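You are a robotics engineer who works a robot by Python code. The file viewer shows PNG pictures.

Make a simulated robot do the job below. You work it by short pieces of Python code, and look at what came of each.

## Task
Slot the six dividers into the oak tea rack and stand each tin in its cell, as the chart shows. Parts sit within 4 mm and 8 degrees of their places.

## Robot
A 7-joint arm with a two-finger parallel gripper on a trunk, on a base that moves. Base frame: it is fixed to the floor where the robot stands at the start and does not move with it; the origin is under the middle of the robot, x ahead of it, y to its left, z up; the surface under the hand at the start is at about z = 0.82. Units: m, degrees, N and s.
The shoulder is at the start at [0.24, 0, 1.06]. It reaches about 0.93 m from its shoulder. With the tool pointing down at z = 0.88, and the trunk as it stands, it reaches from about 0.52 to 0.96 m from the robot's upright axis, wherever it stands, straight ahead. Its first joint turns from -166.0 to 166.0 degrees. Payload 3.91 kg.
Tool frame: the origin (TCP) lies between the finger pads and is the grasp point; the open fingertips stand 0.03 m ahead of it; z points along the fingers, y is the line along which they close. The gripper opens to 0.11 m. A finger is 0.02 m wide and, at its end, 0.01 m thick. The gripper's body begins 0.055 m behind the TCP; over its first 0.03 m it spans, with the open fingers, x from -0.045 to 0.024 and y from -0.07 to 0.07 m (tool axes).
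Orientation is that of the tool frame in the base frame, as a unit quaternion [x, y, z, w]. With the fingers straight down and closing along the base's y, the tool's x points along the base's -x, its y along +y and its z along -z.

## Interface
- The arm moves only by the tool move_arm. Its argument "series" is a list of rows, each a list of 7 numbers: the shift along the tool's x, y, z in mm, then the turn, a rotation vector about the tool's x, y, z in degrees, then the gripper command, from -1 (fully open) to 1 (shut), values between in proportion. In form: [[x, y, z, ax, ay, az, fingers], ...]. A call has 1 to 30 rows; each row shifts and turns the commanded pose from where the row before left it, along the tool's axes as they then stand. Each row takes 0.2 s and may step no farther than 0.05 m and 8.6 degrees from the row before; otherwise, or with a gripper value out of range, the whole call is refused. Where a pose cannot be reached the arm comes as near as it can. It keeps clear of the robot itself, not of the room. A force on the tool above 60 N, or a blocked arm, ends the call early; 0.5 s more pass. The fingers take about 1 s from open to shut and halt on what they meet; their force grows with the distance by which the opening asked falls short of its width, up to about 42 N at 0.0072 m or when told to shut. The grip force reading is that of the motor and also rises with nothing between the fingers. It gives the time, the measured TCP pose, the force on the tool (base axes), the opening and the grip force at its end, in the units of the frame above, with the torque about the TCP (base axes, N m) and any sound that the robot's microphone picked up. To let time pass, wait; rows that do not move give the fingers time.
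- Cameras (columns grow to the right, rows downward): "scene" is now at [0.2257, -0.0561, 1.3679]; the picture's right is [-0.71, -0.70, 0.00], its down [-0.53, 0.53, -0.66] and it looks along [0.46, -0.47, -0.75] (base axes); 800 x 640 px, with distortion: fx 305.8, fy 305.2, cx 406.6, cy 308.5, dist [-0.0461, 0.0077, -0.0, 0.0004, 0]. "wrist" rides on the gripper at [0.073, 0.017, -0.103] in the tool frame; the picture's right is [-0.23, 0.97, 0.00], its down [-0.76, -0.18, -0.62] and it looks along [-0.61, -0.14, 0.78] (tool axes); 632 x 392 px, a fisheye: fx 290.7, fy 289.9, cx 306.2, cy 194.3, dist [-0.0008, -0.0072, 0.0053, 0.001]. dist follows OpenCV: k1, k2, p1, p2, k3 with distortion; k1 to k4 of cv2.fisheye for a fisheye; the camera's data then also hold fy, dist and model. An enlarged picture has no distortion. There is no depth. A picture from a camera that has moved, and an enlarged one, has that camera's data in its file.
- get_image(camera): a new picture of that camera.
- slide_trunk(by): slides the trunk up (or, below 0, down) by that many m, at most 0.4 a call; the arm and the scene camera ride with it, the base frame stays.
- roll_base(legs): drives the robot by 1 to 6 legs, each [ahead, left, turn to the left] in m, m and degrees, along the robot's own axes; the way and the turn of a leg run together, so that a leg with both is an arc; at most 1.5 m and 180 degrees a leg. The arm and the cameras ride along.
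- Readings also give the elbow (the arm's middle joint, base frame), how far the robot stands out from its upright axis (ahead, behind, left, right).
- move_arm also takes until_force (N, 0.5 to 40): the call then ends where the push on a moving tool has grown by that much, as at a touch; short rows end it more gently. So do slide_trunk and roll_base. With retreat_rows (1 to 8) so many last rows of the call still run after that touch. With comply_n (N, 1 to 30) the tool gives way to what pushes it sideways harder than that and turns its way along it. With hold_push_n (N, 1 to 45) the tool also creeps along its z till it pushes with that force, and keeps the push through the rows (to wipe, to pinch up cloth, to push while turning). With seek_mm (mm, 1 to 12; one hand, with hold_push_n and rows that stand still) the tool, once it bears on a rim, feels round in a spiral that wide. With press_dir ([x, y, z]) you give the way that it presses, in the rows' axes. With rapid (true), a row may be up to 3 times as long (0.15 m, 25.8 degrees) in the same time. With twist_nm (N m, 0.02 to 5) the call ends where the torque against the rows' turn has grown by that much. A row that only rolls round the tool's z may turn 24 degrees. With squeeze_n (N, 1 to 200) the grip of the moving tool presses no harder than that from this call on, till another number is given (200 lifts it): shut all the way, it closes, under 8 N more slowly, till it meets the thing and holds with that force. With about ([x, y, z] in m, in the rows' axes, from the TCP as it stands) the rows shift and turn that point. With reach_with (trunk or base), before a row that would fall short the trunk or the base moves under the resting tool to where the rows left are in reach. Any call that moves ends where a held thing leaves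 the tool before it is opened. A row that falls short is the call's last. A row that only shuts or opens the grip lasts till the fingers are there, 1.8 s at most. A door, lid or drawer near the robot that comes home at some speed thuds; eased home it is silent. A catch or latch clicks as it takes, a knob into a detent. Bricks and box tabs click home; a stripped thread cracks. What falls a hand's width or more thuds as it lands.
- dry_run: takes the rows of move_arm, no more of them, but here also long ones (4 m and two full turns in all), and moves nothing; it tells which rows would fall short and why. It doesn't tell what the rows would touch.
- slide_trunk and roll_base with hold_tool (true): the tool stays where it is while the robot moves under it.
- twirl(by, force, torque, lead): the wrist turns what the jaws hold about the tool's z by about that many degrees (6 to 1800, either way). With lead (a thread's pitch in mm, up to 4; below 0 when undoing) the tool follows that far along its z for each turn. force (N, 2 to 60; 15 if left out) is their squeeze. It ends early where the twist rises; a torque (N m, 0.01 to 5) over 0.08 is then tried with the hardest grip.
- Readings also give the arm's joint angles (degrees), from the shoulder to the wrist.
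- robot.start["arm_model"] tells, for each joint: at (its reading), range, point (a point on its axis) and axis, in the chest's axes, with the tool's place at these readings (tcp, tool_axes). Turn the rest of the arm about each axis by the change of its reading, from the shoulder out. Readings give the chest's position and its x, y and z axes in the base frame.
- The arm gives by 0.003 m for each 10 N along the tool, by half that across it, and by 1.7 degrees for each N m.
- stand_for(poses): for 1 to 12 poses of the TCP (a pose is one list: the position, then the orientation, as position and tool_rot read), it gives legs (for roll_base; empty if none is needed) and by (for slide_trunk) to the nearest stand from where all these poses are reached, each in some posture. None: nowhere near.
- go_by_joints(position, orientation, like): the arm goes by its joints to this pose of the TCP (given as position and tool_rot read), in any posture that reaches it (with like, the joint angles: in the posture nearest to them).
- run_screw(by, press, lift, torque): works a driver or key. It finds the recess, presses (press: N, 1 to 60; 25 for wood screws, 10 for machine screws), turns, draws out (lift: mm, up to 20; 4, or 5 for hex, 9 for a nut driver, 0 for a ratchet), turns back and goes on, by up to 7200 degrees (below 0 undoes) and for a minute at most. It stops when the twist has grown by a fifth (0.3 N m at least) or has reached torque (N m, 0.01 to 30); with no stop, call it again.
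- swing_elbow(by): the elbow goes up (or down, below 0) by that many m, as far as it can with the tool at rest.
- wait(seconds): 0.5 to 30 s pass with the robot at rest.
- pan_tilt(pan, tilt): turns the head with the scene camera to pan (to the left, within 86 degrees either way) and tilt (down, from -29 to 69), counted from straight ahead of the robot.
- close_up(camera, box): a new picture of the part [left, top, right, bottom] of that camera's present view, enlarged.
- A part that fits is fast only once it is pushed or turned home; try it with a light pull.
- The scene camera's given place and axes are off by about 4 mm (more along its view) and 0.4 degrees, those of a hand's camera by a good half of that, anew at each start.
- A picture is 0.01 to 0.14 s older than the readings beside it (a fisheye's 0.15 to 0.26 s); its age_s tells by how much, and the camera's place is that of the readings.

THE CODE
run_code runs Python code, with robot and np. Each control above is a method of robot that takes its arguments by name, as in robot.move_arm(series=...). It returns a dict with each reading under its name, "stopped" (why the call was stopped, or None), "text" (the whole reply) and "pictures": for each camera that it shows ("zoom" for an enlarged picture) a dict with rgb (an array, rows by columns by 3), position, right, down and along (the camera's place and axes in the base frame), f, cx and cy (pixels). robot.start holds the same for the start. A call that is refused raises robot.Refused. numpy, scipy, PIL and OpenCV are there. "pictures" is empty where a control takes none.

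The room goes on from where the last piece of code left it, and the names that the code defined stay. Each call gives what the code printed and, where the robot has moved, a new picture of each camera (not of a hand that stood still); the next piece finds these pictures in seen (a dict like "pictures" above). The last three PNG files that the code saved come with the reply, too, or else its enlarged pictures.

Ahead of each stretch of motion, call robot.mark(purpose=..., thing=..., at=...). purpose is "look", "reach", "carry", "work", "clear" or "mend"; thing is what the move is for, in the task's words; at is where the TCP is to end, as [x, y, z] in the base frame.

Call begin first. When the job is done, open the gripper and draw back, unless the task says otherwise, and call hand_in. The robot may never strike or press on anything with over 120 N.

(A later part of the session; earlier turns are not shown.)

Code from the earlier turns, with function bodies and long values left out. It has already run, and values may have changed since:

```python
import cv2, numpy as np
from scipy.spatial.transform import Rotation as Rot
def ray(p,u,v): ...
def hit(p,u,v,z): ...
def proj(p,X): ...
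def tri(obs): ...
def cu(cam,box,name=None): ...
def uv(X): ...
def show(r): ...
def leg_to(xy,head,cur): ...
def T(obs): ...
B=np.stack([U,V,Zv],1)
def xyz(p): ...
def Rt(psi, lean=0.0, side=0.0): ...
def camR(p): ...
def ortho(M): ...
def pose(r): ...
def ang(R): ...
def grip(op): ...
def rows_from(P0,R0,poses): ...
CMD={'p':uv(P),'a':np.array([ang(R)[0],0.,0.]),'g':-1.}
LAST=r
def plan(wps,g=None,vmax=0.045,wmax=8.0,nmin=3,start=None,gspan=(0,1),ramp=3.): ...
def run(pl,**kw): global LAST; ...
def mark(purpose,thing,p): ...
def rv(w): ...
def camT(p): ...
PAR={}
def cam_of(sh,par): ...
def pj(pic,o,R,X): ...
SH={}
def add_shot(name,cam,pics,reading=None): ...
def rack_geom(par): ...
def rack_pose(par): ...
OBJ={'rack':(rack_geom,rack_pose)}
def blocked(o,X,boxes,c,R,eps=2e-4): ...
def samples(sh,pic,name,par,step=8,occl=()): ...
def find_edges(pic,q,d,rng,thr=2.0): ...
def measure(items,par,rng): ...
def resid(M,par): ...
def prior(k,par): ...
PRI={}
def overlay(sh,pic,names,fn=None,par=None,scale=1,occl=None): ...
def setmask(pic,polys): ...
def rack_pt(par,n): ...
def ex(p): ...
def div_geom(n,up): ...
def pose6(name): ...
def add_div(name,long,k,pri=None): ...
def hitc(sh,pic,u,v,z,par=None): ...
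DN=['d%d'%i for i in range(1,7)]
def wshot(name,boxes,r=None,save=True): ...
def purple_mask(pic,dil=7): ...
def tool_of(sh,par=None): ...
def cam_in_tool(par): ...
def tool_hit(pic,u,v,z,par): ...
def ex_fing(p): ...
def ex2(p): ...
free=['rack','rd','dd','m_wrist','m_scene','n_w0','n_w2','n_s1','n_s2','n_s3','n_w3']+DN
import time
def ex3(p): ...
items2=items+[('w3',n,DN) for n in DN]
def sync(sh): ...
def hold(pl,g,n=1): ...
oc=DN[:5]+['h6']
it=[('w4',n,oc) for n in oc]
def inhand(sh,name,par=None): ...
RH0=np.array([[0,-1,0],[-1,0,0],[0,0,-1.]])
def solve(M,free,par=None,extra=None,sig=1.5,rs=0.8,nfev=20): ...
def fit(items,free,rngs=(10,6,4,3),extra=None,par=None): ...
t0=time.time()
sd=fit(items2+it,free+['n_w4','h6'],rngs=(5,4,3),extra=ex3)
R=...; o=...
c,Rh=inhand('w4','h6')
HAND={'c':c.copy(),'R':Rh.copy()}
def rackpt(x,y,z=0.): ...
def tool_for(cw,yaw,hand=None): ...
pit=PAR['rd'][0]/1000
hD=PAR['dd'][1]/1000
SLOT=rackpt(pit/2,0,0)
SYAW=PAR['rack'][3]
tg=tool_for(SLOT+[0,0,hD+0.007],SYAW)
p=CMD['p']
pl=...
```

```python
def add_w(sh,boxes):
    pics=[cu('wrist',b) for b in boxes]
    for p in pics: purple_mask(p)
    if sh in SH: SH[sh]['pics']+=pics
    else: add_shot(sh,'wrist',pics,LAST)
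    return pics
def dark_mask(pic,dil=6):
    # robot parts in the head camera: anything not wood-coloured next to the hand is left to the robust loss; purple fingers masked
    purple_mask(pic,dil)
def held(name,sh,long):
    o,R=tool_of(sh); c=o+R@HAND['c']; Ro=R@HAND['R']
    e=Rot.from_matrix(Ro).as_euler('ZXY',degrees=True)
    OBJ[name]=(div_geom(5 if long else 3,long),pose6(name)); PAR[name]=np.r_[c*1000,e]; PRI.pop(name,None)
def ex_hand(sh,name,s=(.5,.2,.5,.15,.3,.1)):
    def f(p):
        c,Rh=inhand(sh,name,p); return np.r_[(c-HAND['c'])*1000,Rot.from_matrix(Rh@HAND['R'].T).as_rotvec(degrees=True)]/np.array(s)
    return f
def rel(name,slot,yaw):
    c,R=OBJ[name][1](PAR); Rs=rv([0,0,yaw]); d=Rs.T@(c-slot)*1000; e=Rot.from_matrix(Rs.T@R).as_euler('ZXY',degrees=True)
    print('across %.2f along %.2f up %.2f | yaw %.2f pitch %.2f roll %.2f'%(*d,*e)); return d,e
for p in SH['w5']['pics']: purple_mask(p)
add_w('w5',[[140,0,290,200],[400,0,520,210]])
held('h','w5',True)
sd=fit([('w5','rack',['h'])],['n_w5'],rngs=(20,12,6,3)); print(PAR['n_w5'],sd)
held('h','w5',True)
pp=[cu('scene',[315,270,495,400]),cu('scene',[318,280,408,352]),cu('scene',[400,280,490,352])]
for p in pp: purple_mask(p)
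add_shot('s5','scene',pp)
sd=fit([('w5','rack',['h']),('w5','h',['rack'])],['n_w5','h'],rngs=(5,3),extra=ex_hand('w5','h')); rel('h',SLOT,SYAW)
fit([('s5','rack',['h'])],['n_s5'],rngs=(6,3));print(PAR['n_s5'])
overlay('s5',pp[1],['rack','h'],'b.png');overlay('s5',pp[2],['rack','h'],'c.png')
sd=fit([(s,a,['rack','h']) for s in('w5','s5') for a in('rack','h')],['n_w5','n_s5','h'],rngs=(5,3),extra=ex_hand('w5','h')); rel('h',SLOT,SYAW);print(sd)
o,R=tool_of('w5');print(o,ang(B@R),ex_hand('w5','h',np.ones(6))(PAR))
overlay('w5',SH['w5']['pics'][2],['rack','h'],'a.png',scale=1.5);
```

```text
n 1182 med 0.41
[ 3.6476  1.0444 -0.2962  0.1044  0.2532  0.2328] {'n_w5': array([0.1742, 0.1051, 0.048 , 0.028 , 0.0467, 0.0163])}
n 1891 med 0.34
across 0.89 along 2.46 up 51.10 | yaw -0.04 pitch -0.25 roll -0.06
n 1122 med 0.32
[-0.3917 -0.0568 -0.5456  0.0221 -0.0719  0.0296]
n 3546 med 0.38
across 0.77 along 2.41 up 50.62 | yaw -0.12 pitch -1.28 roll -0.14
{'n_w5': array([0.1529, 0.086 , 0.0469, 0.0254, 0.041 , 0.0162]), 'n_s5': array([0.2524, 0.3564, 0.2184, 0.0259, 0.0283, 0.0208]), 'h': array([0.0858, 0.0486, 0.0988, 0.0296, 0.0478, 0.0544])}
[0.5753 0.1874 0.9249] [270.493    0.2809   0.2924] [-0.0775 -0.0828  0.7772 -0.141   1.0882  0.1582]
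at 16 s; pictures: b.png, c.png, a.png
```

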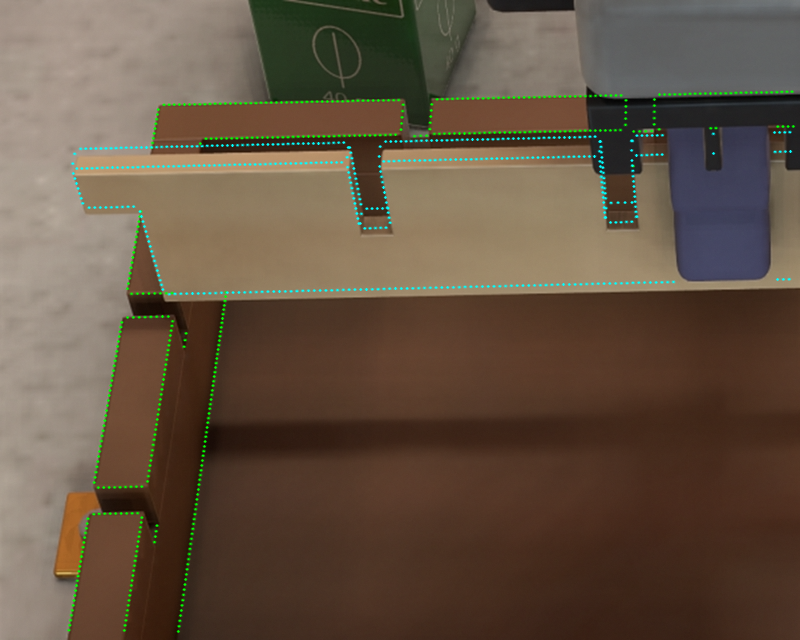

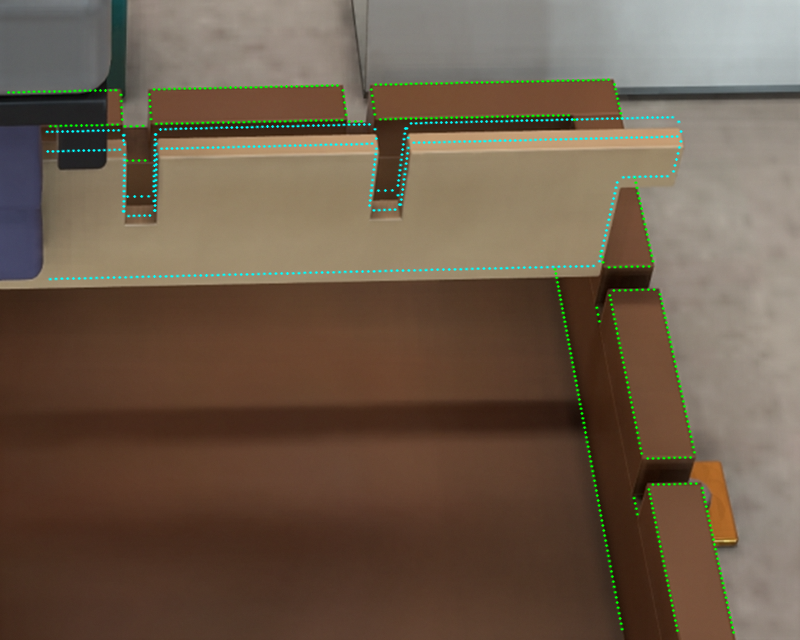

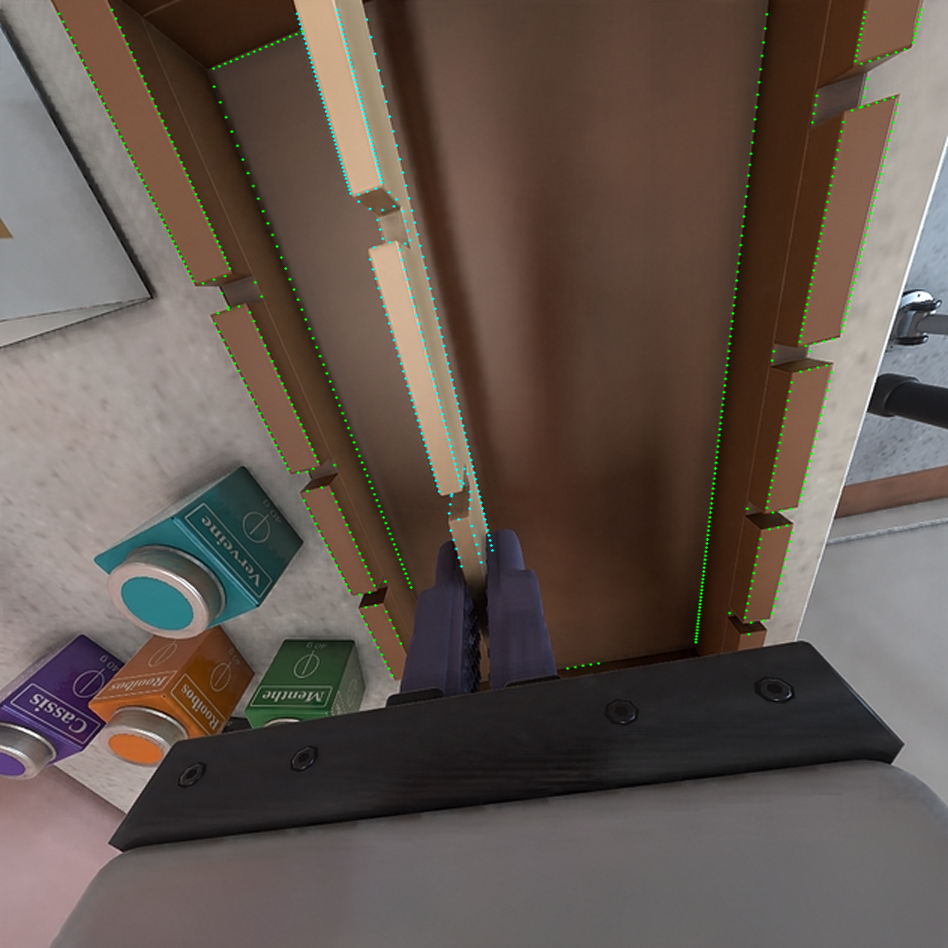

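```python
setmask(pp[0],[[(290,0),(470,0),(470,170),(415,170),(415,215),(355,215),(355,170),(290,170)]])
setmask(pp[1],[[(580,0),(800,0),(800,180),(780,290),(665,290),(660,180),(580,180)]])
setmask(pp[2],[[(0,0),(125,0),(125,175),(50,180),(50,290),(0,290)]])
held('h','w5',True); PAR['h'][2]-=1.3;PAR['h'][0]-=1.2;PAR['h'][4]+=0.2;PAR['h'][3]-=0.2
PRI['h']=(PAR['h'].copy(),np.array([5,5,5,1,1,.3]))
fit([('s5','rack',['h'])],['n_s5'],rngs=(6,3))
sd=fit([('s5','h',['rack'])],['h'],rngs=(8,5,3)); rel('h',SLOT,SYAW);print(sd)
hs=PAR['h'].copy()
overlay('s5',pp[1],['rack','h'],'b.png');overlay('s5',pp[2],['rack','h'],'c.png')
M=measure([('w5','rack',['h'])],PAR,3)
for m,x in zip(M,resid(M,PAR)):
    print(m[1]['f'],[(int(i),int((m[3]==i).sum()),round(float(np.median(x[m[3]==i])),1)) for i in np.unique(m[3]) if (m[3]==i).sum()>3])
overlay('w5',SH['w5']['pics'][3],['rack'],'a.png',scale=1.5);
```

```text
n 1047 med 0.31
n 751 med 0.27
across -0.65 along 2.04 up 49.75 | yaw -0.04 pitch -0.01 roll -0.01
{'h': array([0.1536, 0.0603, 0.1692, 0.0795, 0.0904, 0.0682])}
642.1 [(48, 9, -0.5), (49, 23, 0.4), (50, 21, -0.2), (51, 21, 0.5), (52, 14, 0.0), (53, 10, 0.5), (58, 5, 0.9), (59, 4, -0.1), (60, 4, 0.4), (86, 67, -0.2), (87, 11, 0.0)]
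1296.6 [(52, 17, 0.6), (53, 21, 1.3), (68, 4, 1.0), (86, 49, -0.4), (87, 12, 0.1)]
281.2 [(0, 5, -0.2), (1, 6, -0.6), (2, 20, -0.2), (3, 19, -0.4), (4, 11, -0.6), (5, 11, -0.5), (6, 7, -0.7), (7, 7, -0.5), (10, 4, -0.7), (11, 4, 1.0), (40, 60, -0.0), (41, 10, -1.5), (46, 27, -0.7), (47, 23, -0.0), (48, 14, -0.5), (49, 14, 0.1), (50, 8, -0.2), (51, 8, 0.2), (52, 6, -0.1), (86, 38, 1.5)]
666.6 [(46, 13, -1.1), (47, 9, 0.1), (48, 34, -0.7), (49, 34, 0.4), (50, 22, -0.2), (51, 22, 0.5), (52, 5, -0.0), (53, 5, 0.5), (56, 6, 1.8), (57, 6, -0.7), (58, 5, 0.9), (59, 5, -0.2), (60, 4, 0.4), (61, 4, -0.5), (64, 5, 1.7), (65, 4, 0.5), (86, 77, -0.1)]
570.2 [(2, 27, -0.1), (3, 28, 0.7), (4, 24, -0.5), (5, 23, 0.8), (6, 15, -0.9), (7, 15, 0.5), (12, 6, -0.5), (13, 6, 0.4), (14, 4, -0.2), (15, 4, 0.8), (40, 105, 0.3)]
at 16 s; pictures: b.png, c.png, a.png
```

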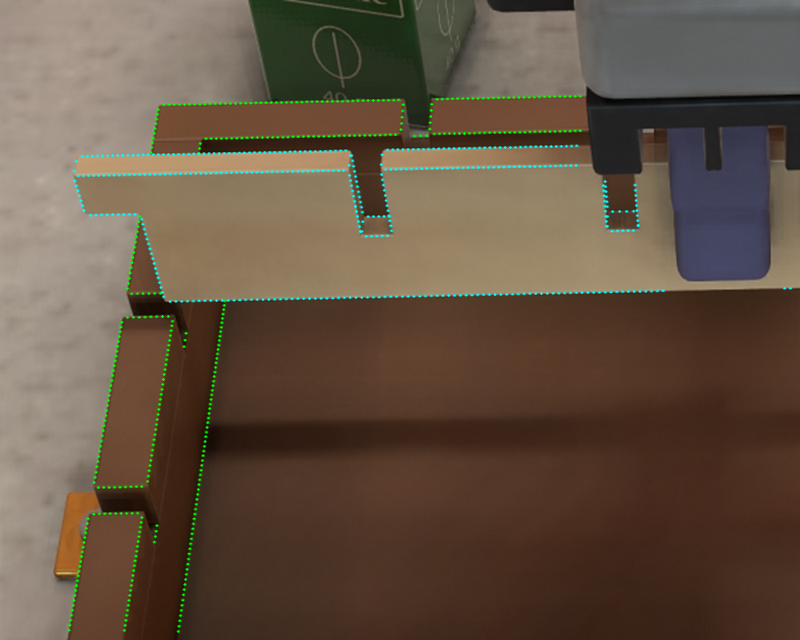

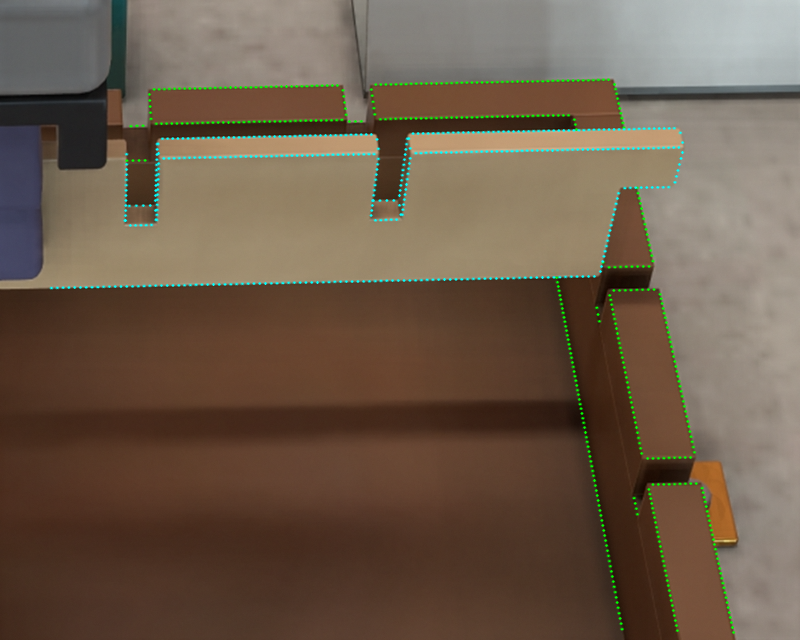

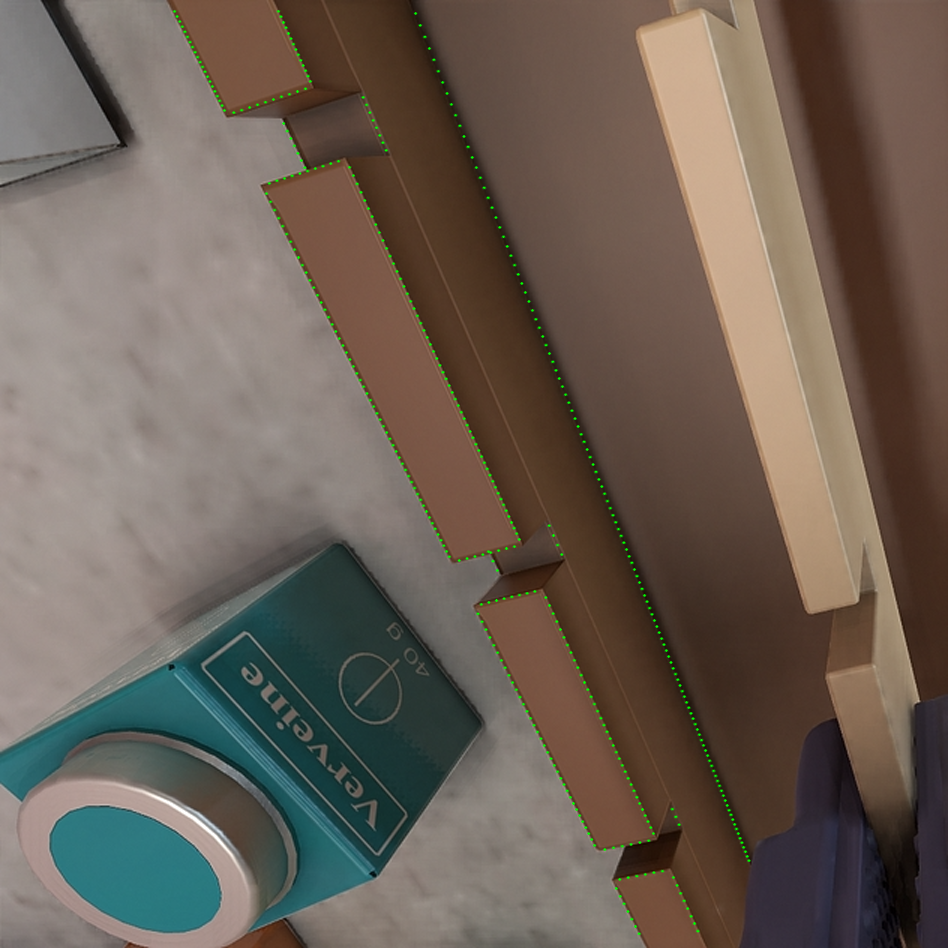

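```python
LAST=robot.wait(seconds=0.5); print(uv(LAST['position']),ang(pose(LAST)[1]),LAST.get('mean force'))
WB=[[190,10,420,240],[90,10,520,250],[140,0,290,200],[400,0,520,210]]
add_w('w6',WB); print([p['age_s'] for p in SH['w6']['pics']])
held('h','w6',True)
sd=fit([('w6','rack',['h'])],['n_w6'],rngs=(20,12,6,3)); print(PAR['n_w6'])
held('h','w6',True)
sd=fit([('w6','rack',['h']),('w6','h',['rack'])],['n_w6','h'],rngs=(5,3),extra=ex_hand('w6','h')); rel('h',SLOT,SYAW)
o,R=tool_of('w6');print(o,ang(B@R))
p6=[cu('scene',[315,270,495,400]),cu('scene',[318,280,408,352]),cu('scene',[400,280,490,352])]
for a,b in zip(p6,pp): a['mask']=b['mask']
add_shot('s6','scene',p6); hw=PAR['h'].copy()
PAR['h']=hs.copy();PRI['h']=(PAR['h'].copy(),np.array([5,5,5,1,1,.3]))
fit([('s6','rack',['h'])],['n_s6'],rngs=(6,3))
sd=fit([('s6','h',['rack'])],['h'],rngs=(8,5,3)); rel('h',SLOT,SYAW)
```

```text
[0.5735 0.1872 0.924 ] [270.118    0.3771   0.3467] [-0.2, -0.13, -0.64]
[0.249, 0.249, 0.249, 0.249]
n 1063 med 0.4
[ 1.0166  0.9178 -1.5346  0.0641  0.0832  0.2702]
n 1615 med 0.31
across 0.36 along 3.08 up 49.47 | yaw -0.04 pitch -0.15 roll -0.14
[0.575  0.1881 0.9232] [270.4413   0.2559   0.267 ]
n 1046 med 0.31
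n 748 med 0.28
across 0.00 along 2.94 up 49.98 | yaw -0.04 pitch -0.02 roll 0.01
at 17 s; pictures: scene, wrist, 056_zoom.png, 057_zoom.png, 058_zoom.png
```

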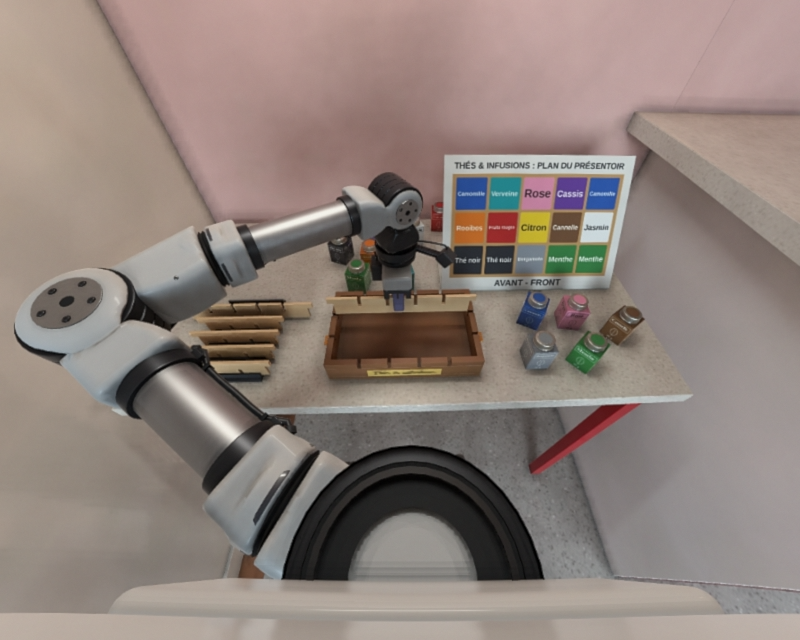

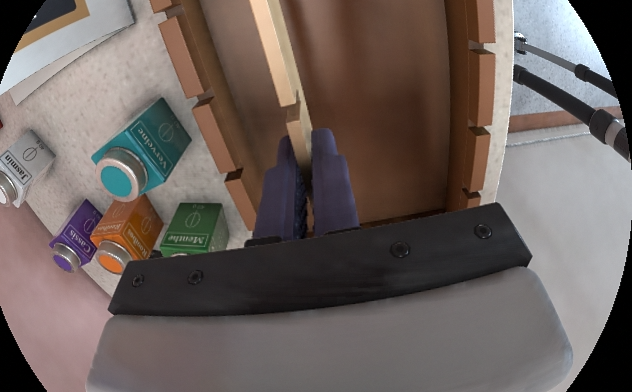

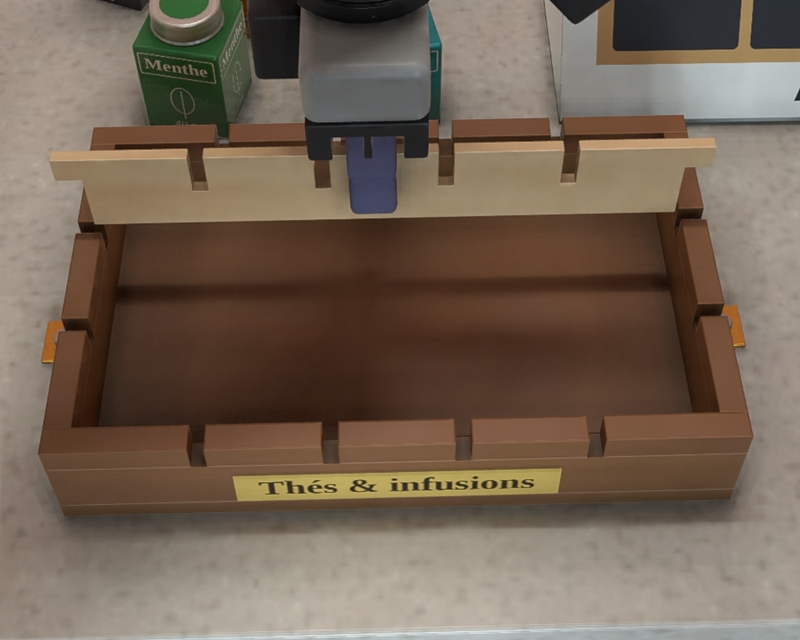

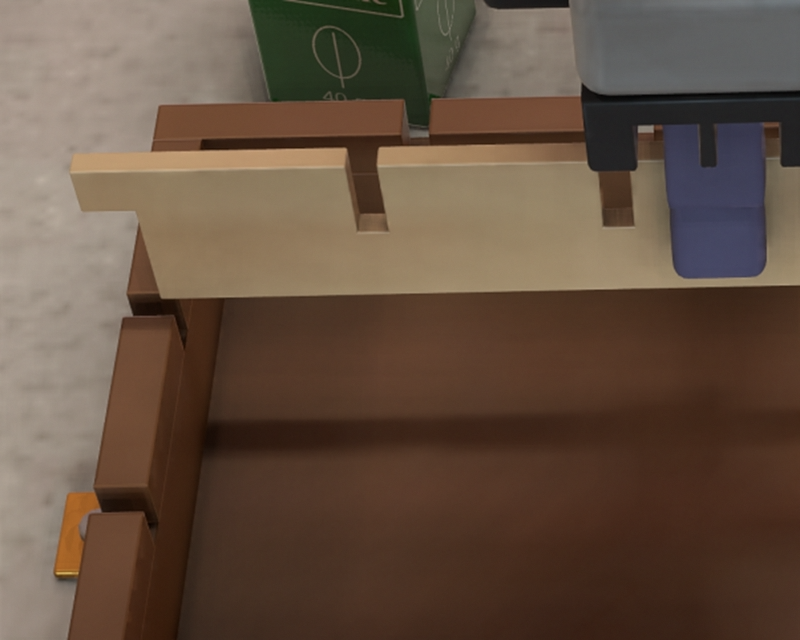

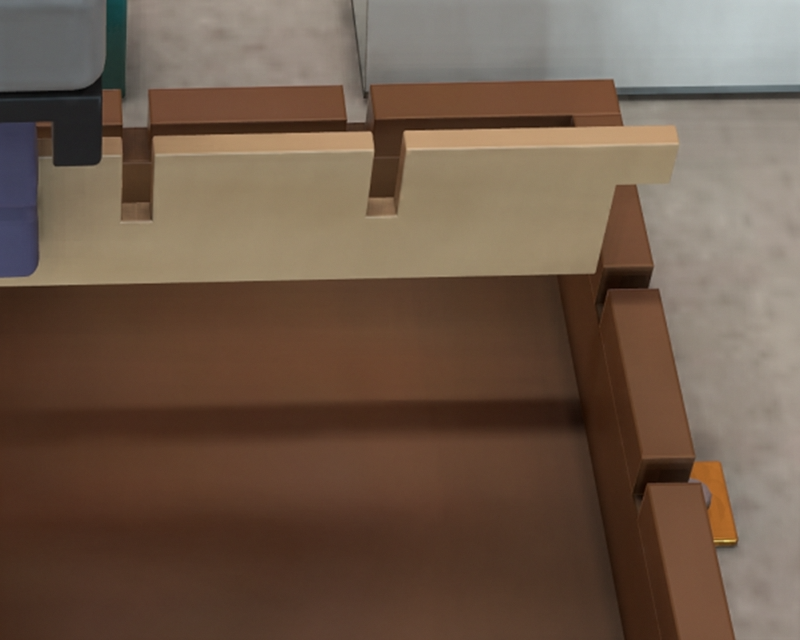

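```python
sync('w6')
PAR['h']=(PAR['h']+hw)/2
c,Rh=inhand('w6','h'); HAND={'c':c.copy(),'R':Rh.copy()}; print(c*1000,Rot.from_matrix(Rh@RH0.T).as_rotvec(degrees=True))
t1=tool_for(SLOT+[0,0,hD+0.002],SYAW); t2=tool_for(SLOT+[0,0,-0.001],SYAW); print(CMD,t1,t2)
mark('carry','long divider',t2)
pl=plan([t1,t2],vmax=0.005,ramp=2.5)
r=run(pl,until_force=6)
```

```text
[ 2.4962 -0.2059  3.6481] [-0.2038 -0.17    0.1195]
{'p': array([0.575 , 0.1881, 0.9232]), 'a': array([270.4413,   0.2559,   0.267 ]), 'g': 1.0} [  0.5748   0.1851   0.9197 270.4839   0.1702   0.2036] [  0.5748   0.1851   0.8725 270.4839   0.1702   0.2036]
rows 13 stopped stopped in row 13: the force on the tool changed by as much as was asked; the commanded pose now lies on the row's line, as far along as the tool got t 19.7 
 at [0.5738 0.1834 0.8771] [270.2668   0.0566   0.4691] err mm [-1.0012 -1.6807  4.6452] 
 F [ 0.4208  2.4337 -1.2   ] T [ 0.147   0.0301 -0.04  ] open 0.0055 41.7 
 q [-63.4, 98.8, 91.2, 122.0, 83.4, 84.1, 30.4] elbow [0.3576 0.4777 1.1133] chest z 1.0595
  | joints allow a turn about the tool's z of: [140.0, -210.0]
  | stopped in row 13: the force on the tool changed by as much as was asked; the commanded pose now lies on the row's line, as far along as the tool got
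at 20 s; pictures: scene, wrist
```

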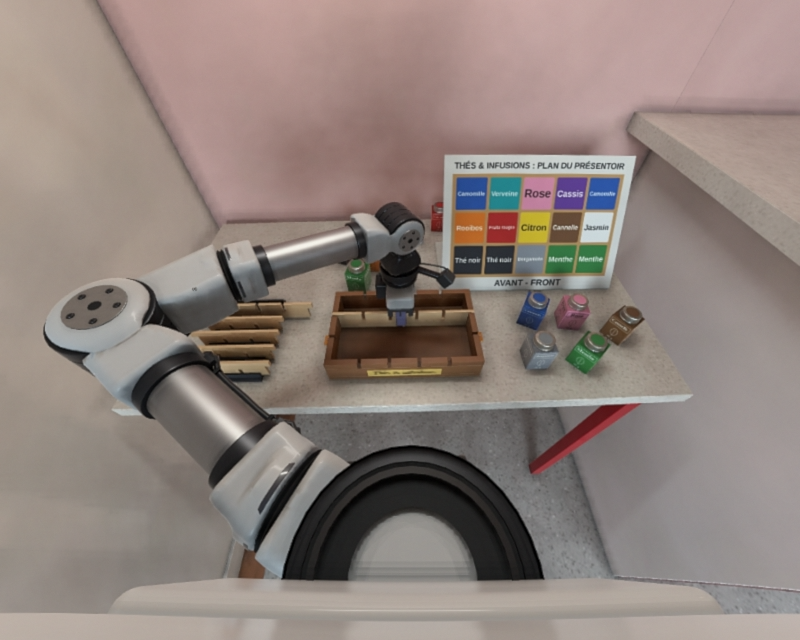

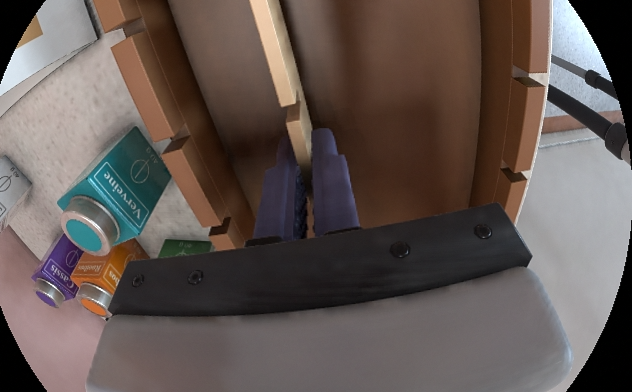

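```python
NSH=[6]
def hand_mask(sh_w,sh_s,pic):
    """mask the gripper in a head-camera picture, from the tool pose"""
    o,R=tool_of(sh_w); m=np.zeros(pic['rgb'].shape[:2],np.uint8); oc,Rc=cam_of(sh_s,PAR)
    op=LAST['opening']/2
    bxs=[((-.034,-.075,-.13),(.028,.075,-.052)),((-.058,-.04,-.13),(-.03,.04,-.07)),((-.05,-.05,-.30),(.05,.05,-.10)),((.04,-.01,-.145),(.105,.045,-.085)),((-.014,op-.001,-.06),(.014,op+.02,.032)),((-.014,-op-.02,-.06),(.014,-op+.001,.032))]
    for lo,hi in bxs:
        C=np.array([[x,y,z] for x in(lo[0],hi[0]) for y in(lo[1],hi[1]) for z in(lo[2],hi[2])])@R.T+o
        q,_=pj(pic,oc,Rc,C); cv2.fillConvexPoly(m,cv2.convexHull(np.clip(q,-5000,5000).astype(np.int32)),1)
    pic['mask']=cv2.dilate(m,np.ones((9,9),np.uint8))>0
PLACED=[]
def look_held(long,slot,yaw,sboxes,wb=None,show=True,s=(.7,.2,.7,.15,.6,.1)):
    NSH[0]+=1; w='w%d'%NSH[0]; sc='s%d'%NSH[0]
    add_w(w,wb or WB); PAR['n_'+w][:]=NPRED
    held('h',w,long); st=['rack']+PLACED; oc=st+['h']
    fit([(w,n,oc) for n in st],['n_'+w],rngs=(20,12,6,3))
    held('h',w,long)
    fit([(w,n,oc) for n in oc],['n_'+w,'h'],rngs=(6,3),extra=ex_hand(w,'h',s)); print('wrist: ',end=''); rel('h',slot,yaw)
    ps=[cu('scene',b) for b in sboxes]; add_shot(sc,'scene',ps)
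    for p in ps: hand_mask(w,sc,p)
    fit([(sc,n,oc) for n in st],['n_'+sc],rngs=(8,4,3))
    fit([(x,n,oc) for n in oc for x in(w,sc)],['n_'+w,'n_'+sc,'h'],rngs=(8,5,3),extra=ex_hand(w,'h',s)); print('both:  ',end=''); d,e=rel('h',slot,yaw)
    o,R=tool_of(w); print('tool',o,ang(B@R),'n',PAR['n_'+w],'slip',ex_hand(w,'h',np.ones(6))(PAR))
    if show:
        overlay(w,SH[w]['pics'][1],oc,'a.png')
        for p,fn in zip(ps[1:],('b.png','c.png')): overlay(sc,p,oc,fn)
    return w,d,e
NPRED=np.array([1.,0.9,-1.0,0.06,0.08,0.27])
SBL=[[315,270,495,400],[318,285,408,357],[400,285,490,357]]
w,d,e=look_held(True,SLOT,SYAW,SBL)
```

```text
n 919 med 0.47
n 1477 med 0.26
wrist: across 0.35 along -0.51 up 1.68 | yaw -0.01 pitch 0.18 roll -0.07
n 1043 med 0.36
n 3100 med 0.3
both:  across 0.28 along -0.57 up 1.90 | yaw 0.01 pitch 0.22 roll -0.10
tool [0.575  0.1845 0.8754] [270.4854  -0.0125   0.2048] n [ 1.8677  0.6168 -2.7683  0.046   0.165   0.2703] slip [-0.0169 -0.1447  0.0025  0.0985 -0.0389 -0.0062]
at 20 s; pictures: a.png, b.png, c.png
```

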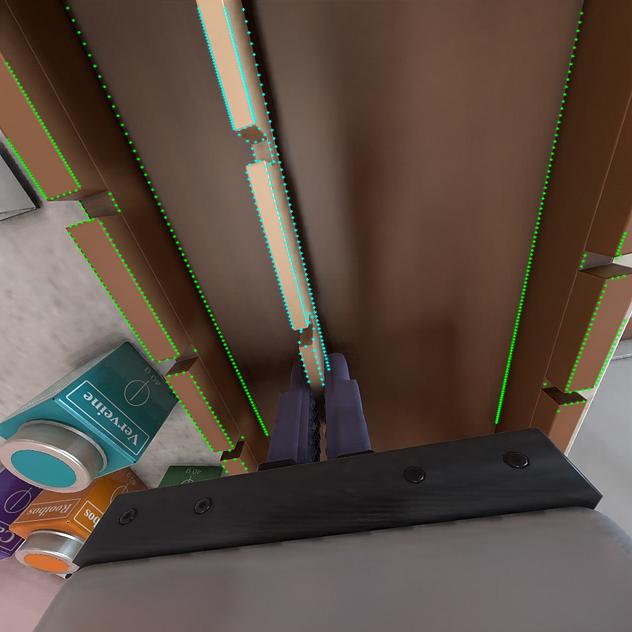

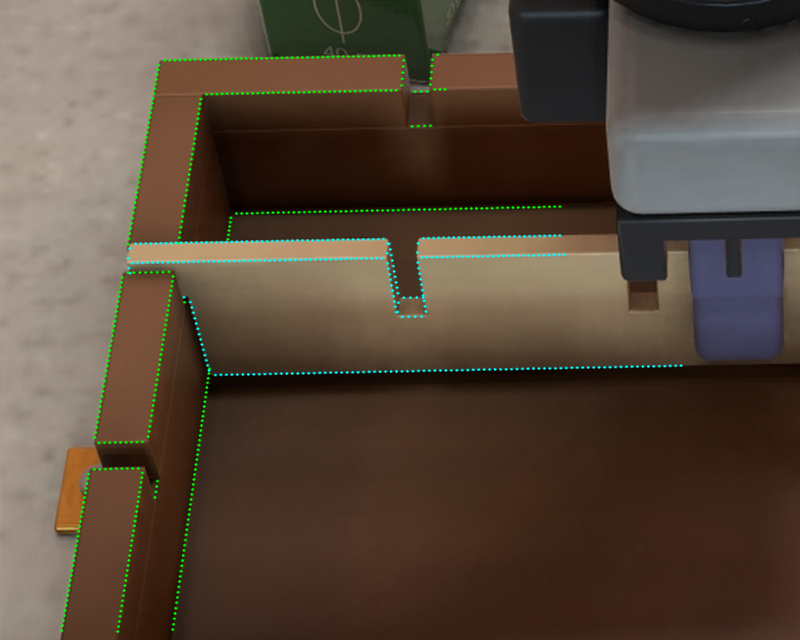

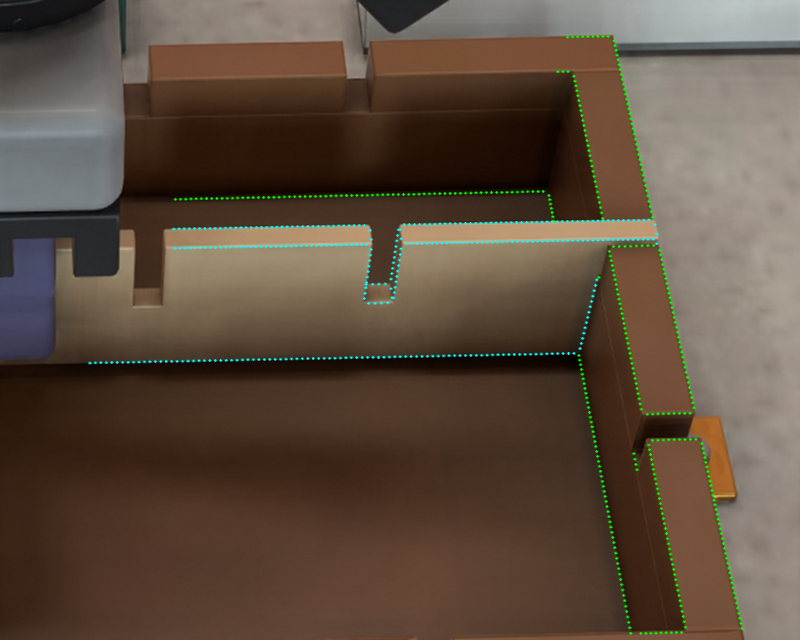

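```python
sync(w)
p=CMD['p']; a=CMD['a']
mark('work','long divider',p+[0,0.0008,-0.002])
pl=plan([(p[0]-0.0002,p[1]+0.0008,p[2]-0.0040,a[0],a[1]+0.15,a[2])],vmax=0.002,ramp=1.5)
r=run(hold(pl,1.,3))
w,d,e=look_held(True,SLOT,SYAW,SBL)
```

```text
rows 6 stopped None t 20.9 
 at [0.5722 0.1837 0.8756] [270.1577   0.4592   0.5611] err mm [-2.5866 -1.6308  4.2403] 
 F [2.0667 0.9739 2.2   ] T [ 0.0175 -0.0556  0.02  ] open 0.0055 42.2 
 q [-63.6, 98.5, 91.4, 122.2, 83.8, 83.8, 30.4] elbow [0.3581 0.4767 1.1136] chest z 1.0595
  | mean force: [2.22, -1.48, 1.2]
  | joints allow a turn about the tool's z of: [140.0, -210.0]
n 896 med 0.59
n 1451 med 0.3
wrist: across 0.11 along -0.49 up -0.58 | yaw 0.07 pitch -0.02 roll -0.15
n 1056 med 0.36
n 3081 med 0.32
both:  across 0.03 along -0.49 up -0.50 | yaw 0.08 pitch 0.05 roll -0.20
tool [0.5747 0.1846 0.8731] [270.5597   0.2161   0.3024] n [ 2.7288  0.4996 -1.8619  0.129   0.135   0.3591] slip [-0.0434 -0.1705  0.1517  0.1053 -0.0961 -0.0064]
at 21 s; pictures: scene, wrist, a.png, b.png, c.png
```

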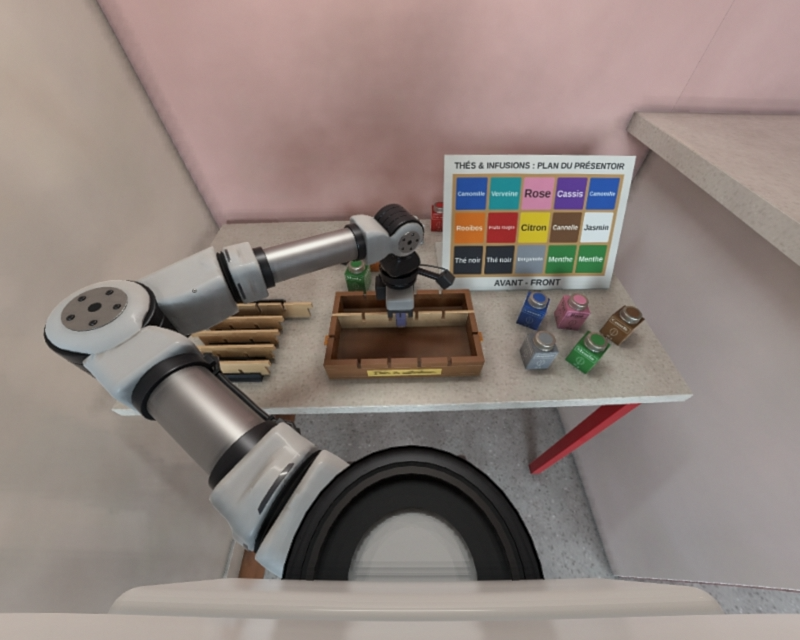

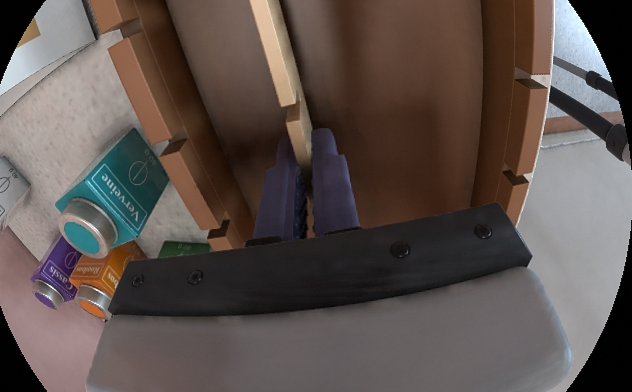

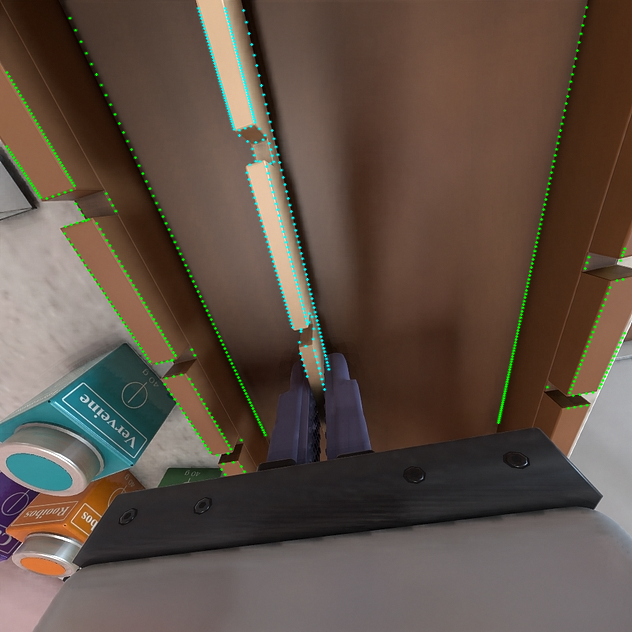

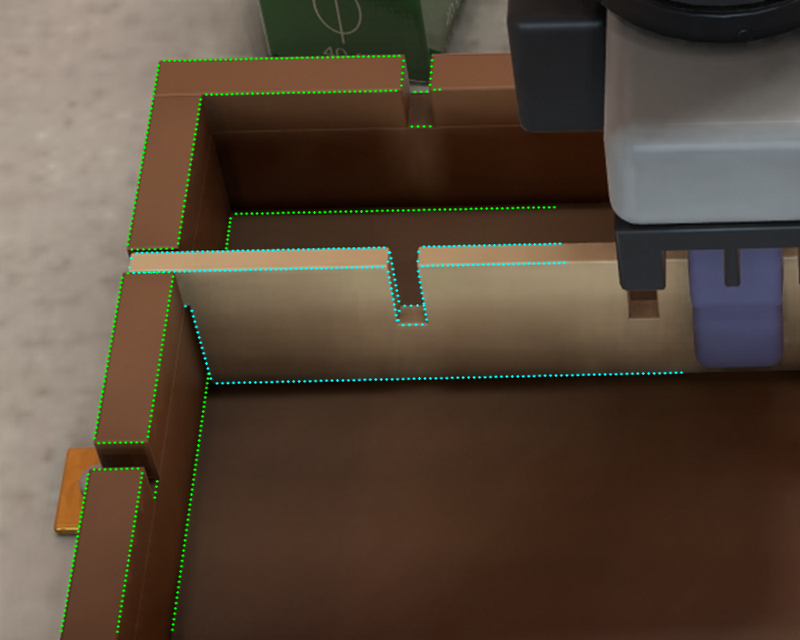

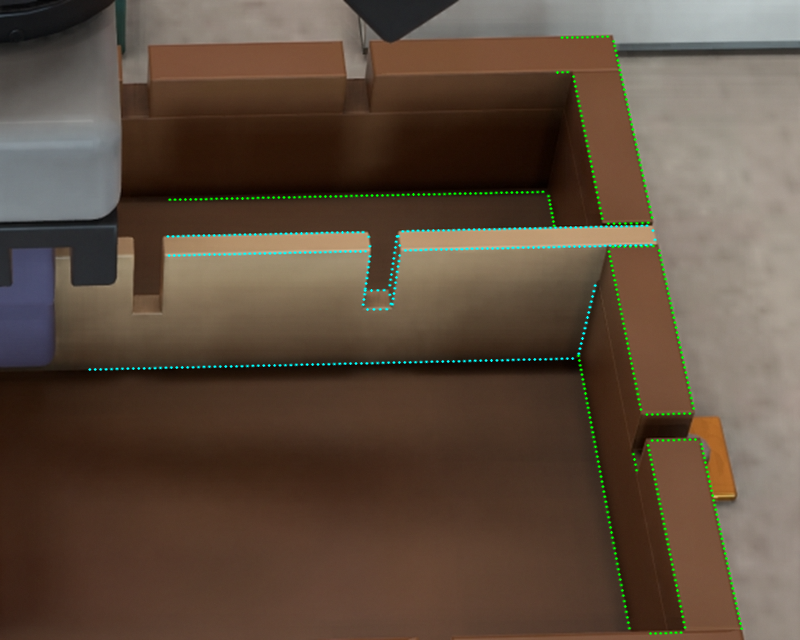

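```python
def keep(name,long):
    OBJ[name]=(div_geom(5 if long else 3,long),pose6(name)); PAR[name]=PAR['h'].copy(); PRI[name]=(PAR[name].copy(),np.array([.6,.6,.3,.3,.1,1.5])); PLACED.append(name)
keep('LB',True)
def still(g,n=1): return [(np.r_[CMD['p'],CMD['a']],g)]*n
def release(thing,op):
    mark('clear',thing,CMD['p']); return run(still(grip(op),1))
release('long divider',0.022)
k=PAR['d5']; tg=np.array([k[0]/1000+0.0003,k[1]/1000+0.0005,k[2]/1000+0.006,270+k[3],0.0,-0.3])
p=CMD['p']; mark('reach','long divider',tg)
pl=plan([(p[0],p[1],0.897),(p[0]+0.003,p[1]+0.045,0.93),(tg[0]-0.002,tg[1]-0.04,0.93,*tg[3:]),(tg[0],tg[1],0.902,*tg[3:]),tg],vmax=0.04,ramp=4)
r=run(hold(hold(pl,CMD['g'],2),1.))
```

```text
rows 1 stopped None t 21.7 
 at [0.5714 0.184  0.8741] [270.2667   0.2959   0.1323] err mm [-3.3842 -1.3245  2.7403] 
 F [-0.8301 -0.3331 -0.3   ] T [-0.0282 -0.0017  0.02  ] open 0.0221 0.1 
 q [-63.5, 98.4, 91.6, 122.0, 83.7, 83.8, 30.5] elbow [0.3577 0.4738 1.1085] chest z 1.0594
  | mean force: [1.02, -0.39, 1.39]
  | joints allow a turn about the tool's z of: [140.0, -210.0]
rows 17 stopped None t 25.6 
 at [0.6095 0.5261 0.8729] [270.1602   0.0918  -0.403 ] err mm [ 0.2462 -3.7668  0.6477] 
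 F [0.5972 0.6733 0.5   ] T [0. 0. 0.] open 0.005 42.4 
 q [-83.0, 94.3, 91.7, 87.4, 85.5, 88.8, 84.3] elbow [0.2488 0.524  1.0849] chest z 1.0595
  | mean force: [-0.03, 0.19, 0.01]
  | joints allow a turn about the tool's z of: [80.0, -260.0]
at 26 s; pictures: scene, wrist
```

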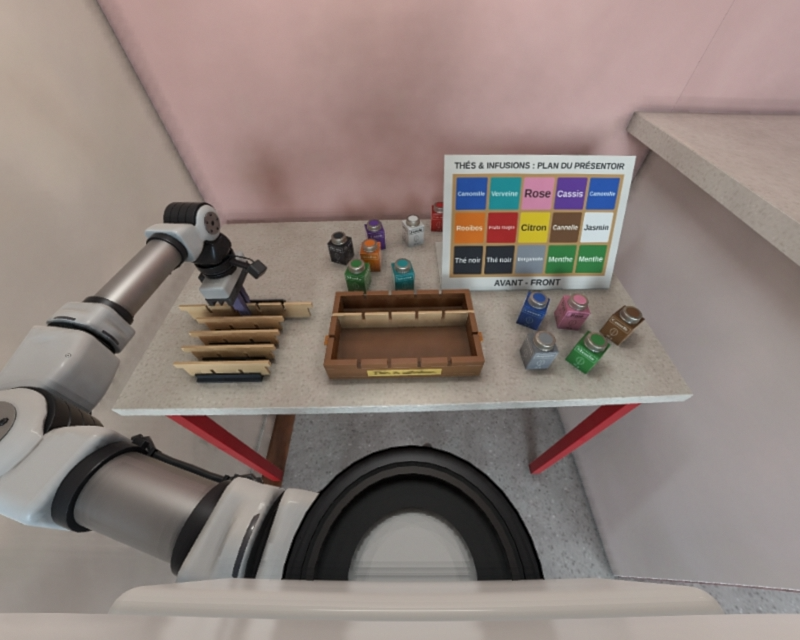

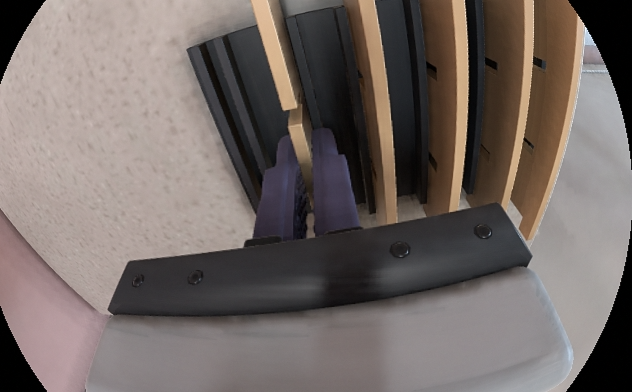

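```python
GB=[[190,10,420,240],[240,60,370,190],[90,10,520,250]]
def look_grip(dn,long,rest,n0=(0,2.3,-1,0.2,-0.1,0.2)):
    global HAND
    NSH[0]+=1; w='w%d'%NSH[0]; add_w(w,GB); PAR['n_'+w][:]=n0
    OBJ['h']=(OBJ[dn][0],pose6('h'));PAR['h']=PAR[dn].copy();PRI['h']=(np.r_[PAR[dn][:4],0,0],np.array([2,.4,.4,.5,.08,1.5]))
    oc=rest+['h']; best=None
    for dv in(-2,0,2):
        par=dict(PAR); par['n_'+w]=np.array(n0,float)+[0,dv,0,0,0,0]; par['h']=PAR[dn].copy()
        fit([(w,n,oc) for n in oc],['n_'+w,'h'],rngs=(16,8,4,3),par=par)
        M=measure([(w,n,oc) for n in oc],par,3); x=np.concatenate(resid(M,par)); sc=(np.abs(x)<0.8).sum()
        if best is None or sc>best[0]: best=(sc,par)
    PAR['n_'+w]=best[1]['n_'+w];PAR['h']=best[1]['h']; PRI.pop('h')
    c,Rh=inhand(w,'h'); HAND={'c':c.copy(),'R':Rh.copy()}; o,R=tool_of(w)
    print('tool',o,ang(B@R),'true-cmd',(o-CMD['p'])*1000,ang(B@R)-CMD['a'],'n',PAR['n_'+w]); print('part',PAR['h'],'was',PAR[dn]); print('in hand',c*1000,Rot.from_matrix(Rh@RH0.T).as_rotvec(degrees=True))
    overlay(w,SH[w]['pics'][0],oc,'a.png',scale=1.3); return w
def look_rack(names,show='b.png'):
    NSH[0]+=1; sc='s%d'%NSH[0]; ps=[cu('scene',b) for b in ([315,270,495,400],[318,285,418,385],[392,285,492,385])]; add_shot(sc,'scene',ps)
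    oc=['rack']+PLACED
    fit([(sc,'rack',oc)],['n_'+sc],rngs=(8,4,3)); sd=fit([(sc,n,oc) for n in oc],['n_'+sc]+names,rngs=(5,3))
    overlay(sc,ps[0],oc,show); return sc
w=look_grip('d5',True,DN[:4])
look_rack(['LB']); rel('LB',SLOT,SYAW);
```

```text
n 1236 med 0.21
n 1237 med 0.21
n 1213 med 0.25
tool [0.6093 0.529  0.8729] [270.3434  -0.158   -0.1718] true-cmd [ 0.0422 -0.8515  0.6445] [ 0.0413 -0.158   0.1282] n [-0.2564  1.092  -0.8995  0.201  -0.2756  0.1295]
part [609.5494 529.2723 866.6976   0.2567  -0.0143   0.0091] was [608.9258 529.3614 866.2523   0.3021  -0.0024  -0.0147]
in hand [-0.2437 -0.3016  6.199 ] [0.1627 0.1722 0.0869]
n 1830 med 0.39
n 2600 med 0.32
across -0.07 along -0.53 up -0.29 | yaw 0.04 pitch 0.04 roll 0.44
at 26 s; pictures: a.png, b.png
```

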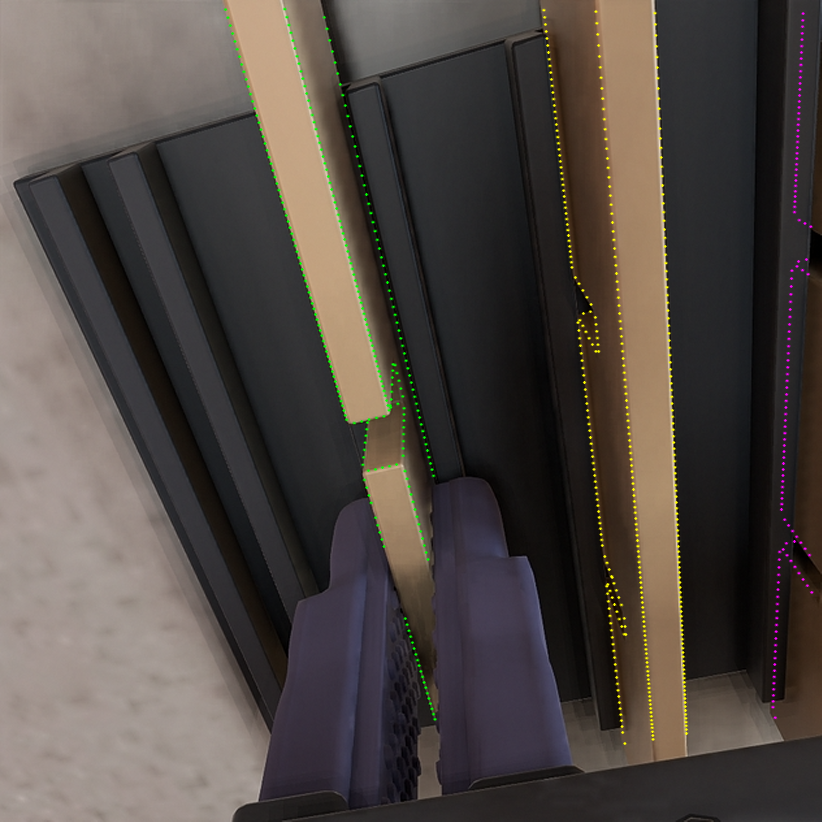

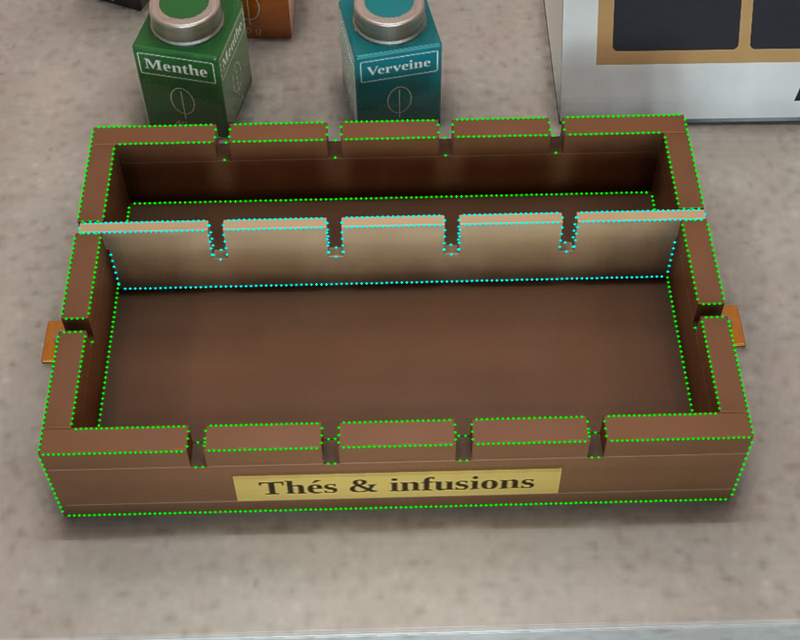

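```python
SLOT=rackpt(-pit/2,0,0)
tg=tool_for(SLOT+[0,0,hD+0.006],SYAW); print(tg)
p=CMD['p']
mark('carry','long divider',tool_for(SLOT,SYAW))
pl=plan([(p[0],p[1]-0.001,0.902),(p[0],p[1]-0.03,0.942),(tg[0]+0.012,tg[1]+0.07,0.953,*tg[3:]),(tg[0],tg[1]+0.002,tg[2]+0.016,*tg[3:]),tg],vmax=0.04,ramp=4)
r=run(hold(pl,1.,3))
SBL=[[315,270,495,400],[318,295,408,367],[400,295,490,367]]
NPRED=np.array([1.5,0.7,-1.5,0.08,0.12,0.28])
w,d,e=look_held(True,SLOT,SYAW,SBL)
```

```text
[  0.519    0.182    0.9263 270.4514  -0.1723  -0.1626]
rows 17 stopped None t 29.1 
 at [0.5192 0.181  0.928 ] [270.1602   0.0918  -0.403 ] err mm [ 0.1792 -0.9838  1.7072] 
 F [ 0.2075  0.0833 -0.1   ] T [-0.0058 -0.0216  0.05  ] open 0.005 41.6 
 q [-69.1, 103.9, 83.7, 130.6, 75.0, 85.7, 26.9] elbow [0.3269 0.4861 1.1532] chest z 1.0605
  | mean force: [-0.21, -0.07, -0.42]
  | joints allow a turn about the tool's z of: [150.0, -130.0]
n 1793 med 0.46
n 2326 med 0.28
wrist: across 0.36 along -0.70 up 50.50 | yaw -0.03 pitch -0.02 roll 0.45
n 1512 med 0.35
n 4515 med 0.29
both:  across 0.35 along -0.61 up 50.30 | yaw -0.01 pitch 0.03 roll 0.47
tool [0.5193 0.1813 0.9266] [270.4661  -0.1232  -0.3885] n [ 1.6572 -0.93   -2.7369  0.19   -0.0187  0.2275] slip [-0.0716 -0.0717  0.2322 -0.2459 -0.0831  0.0236]
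at 29 s; pictures: scene, wrist, a.png, b.png, c.png
```

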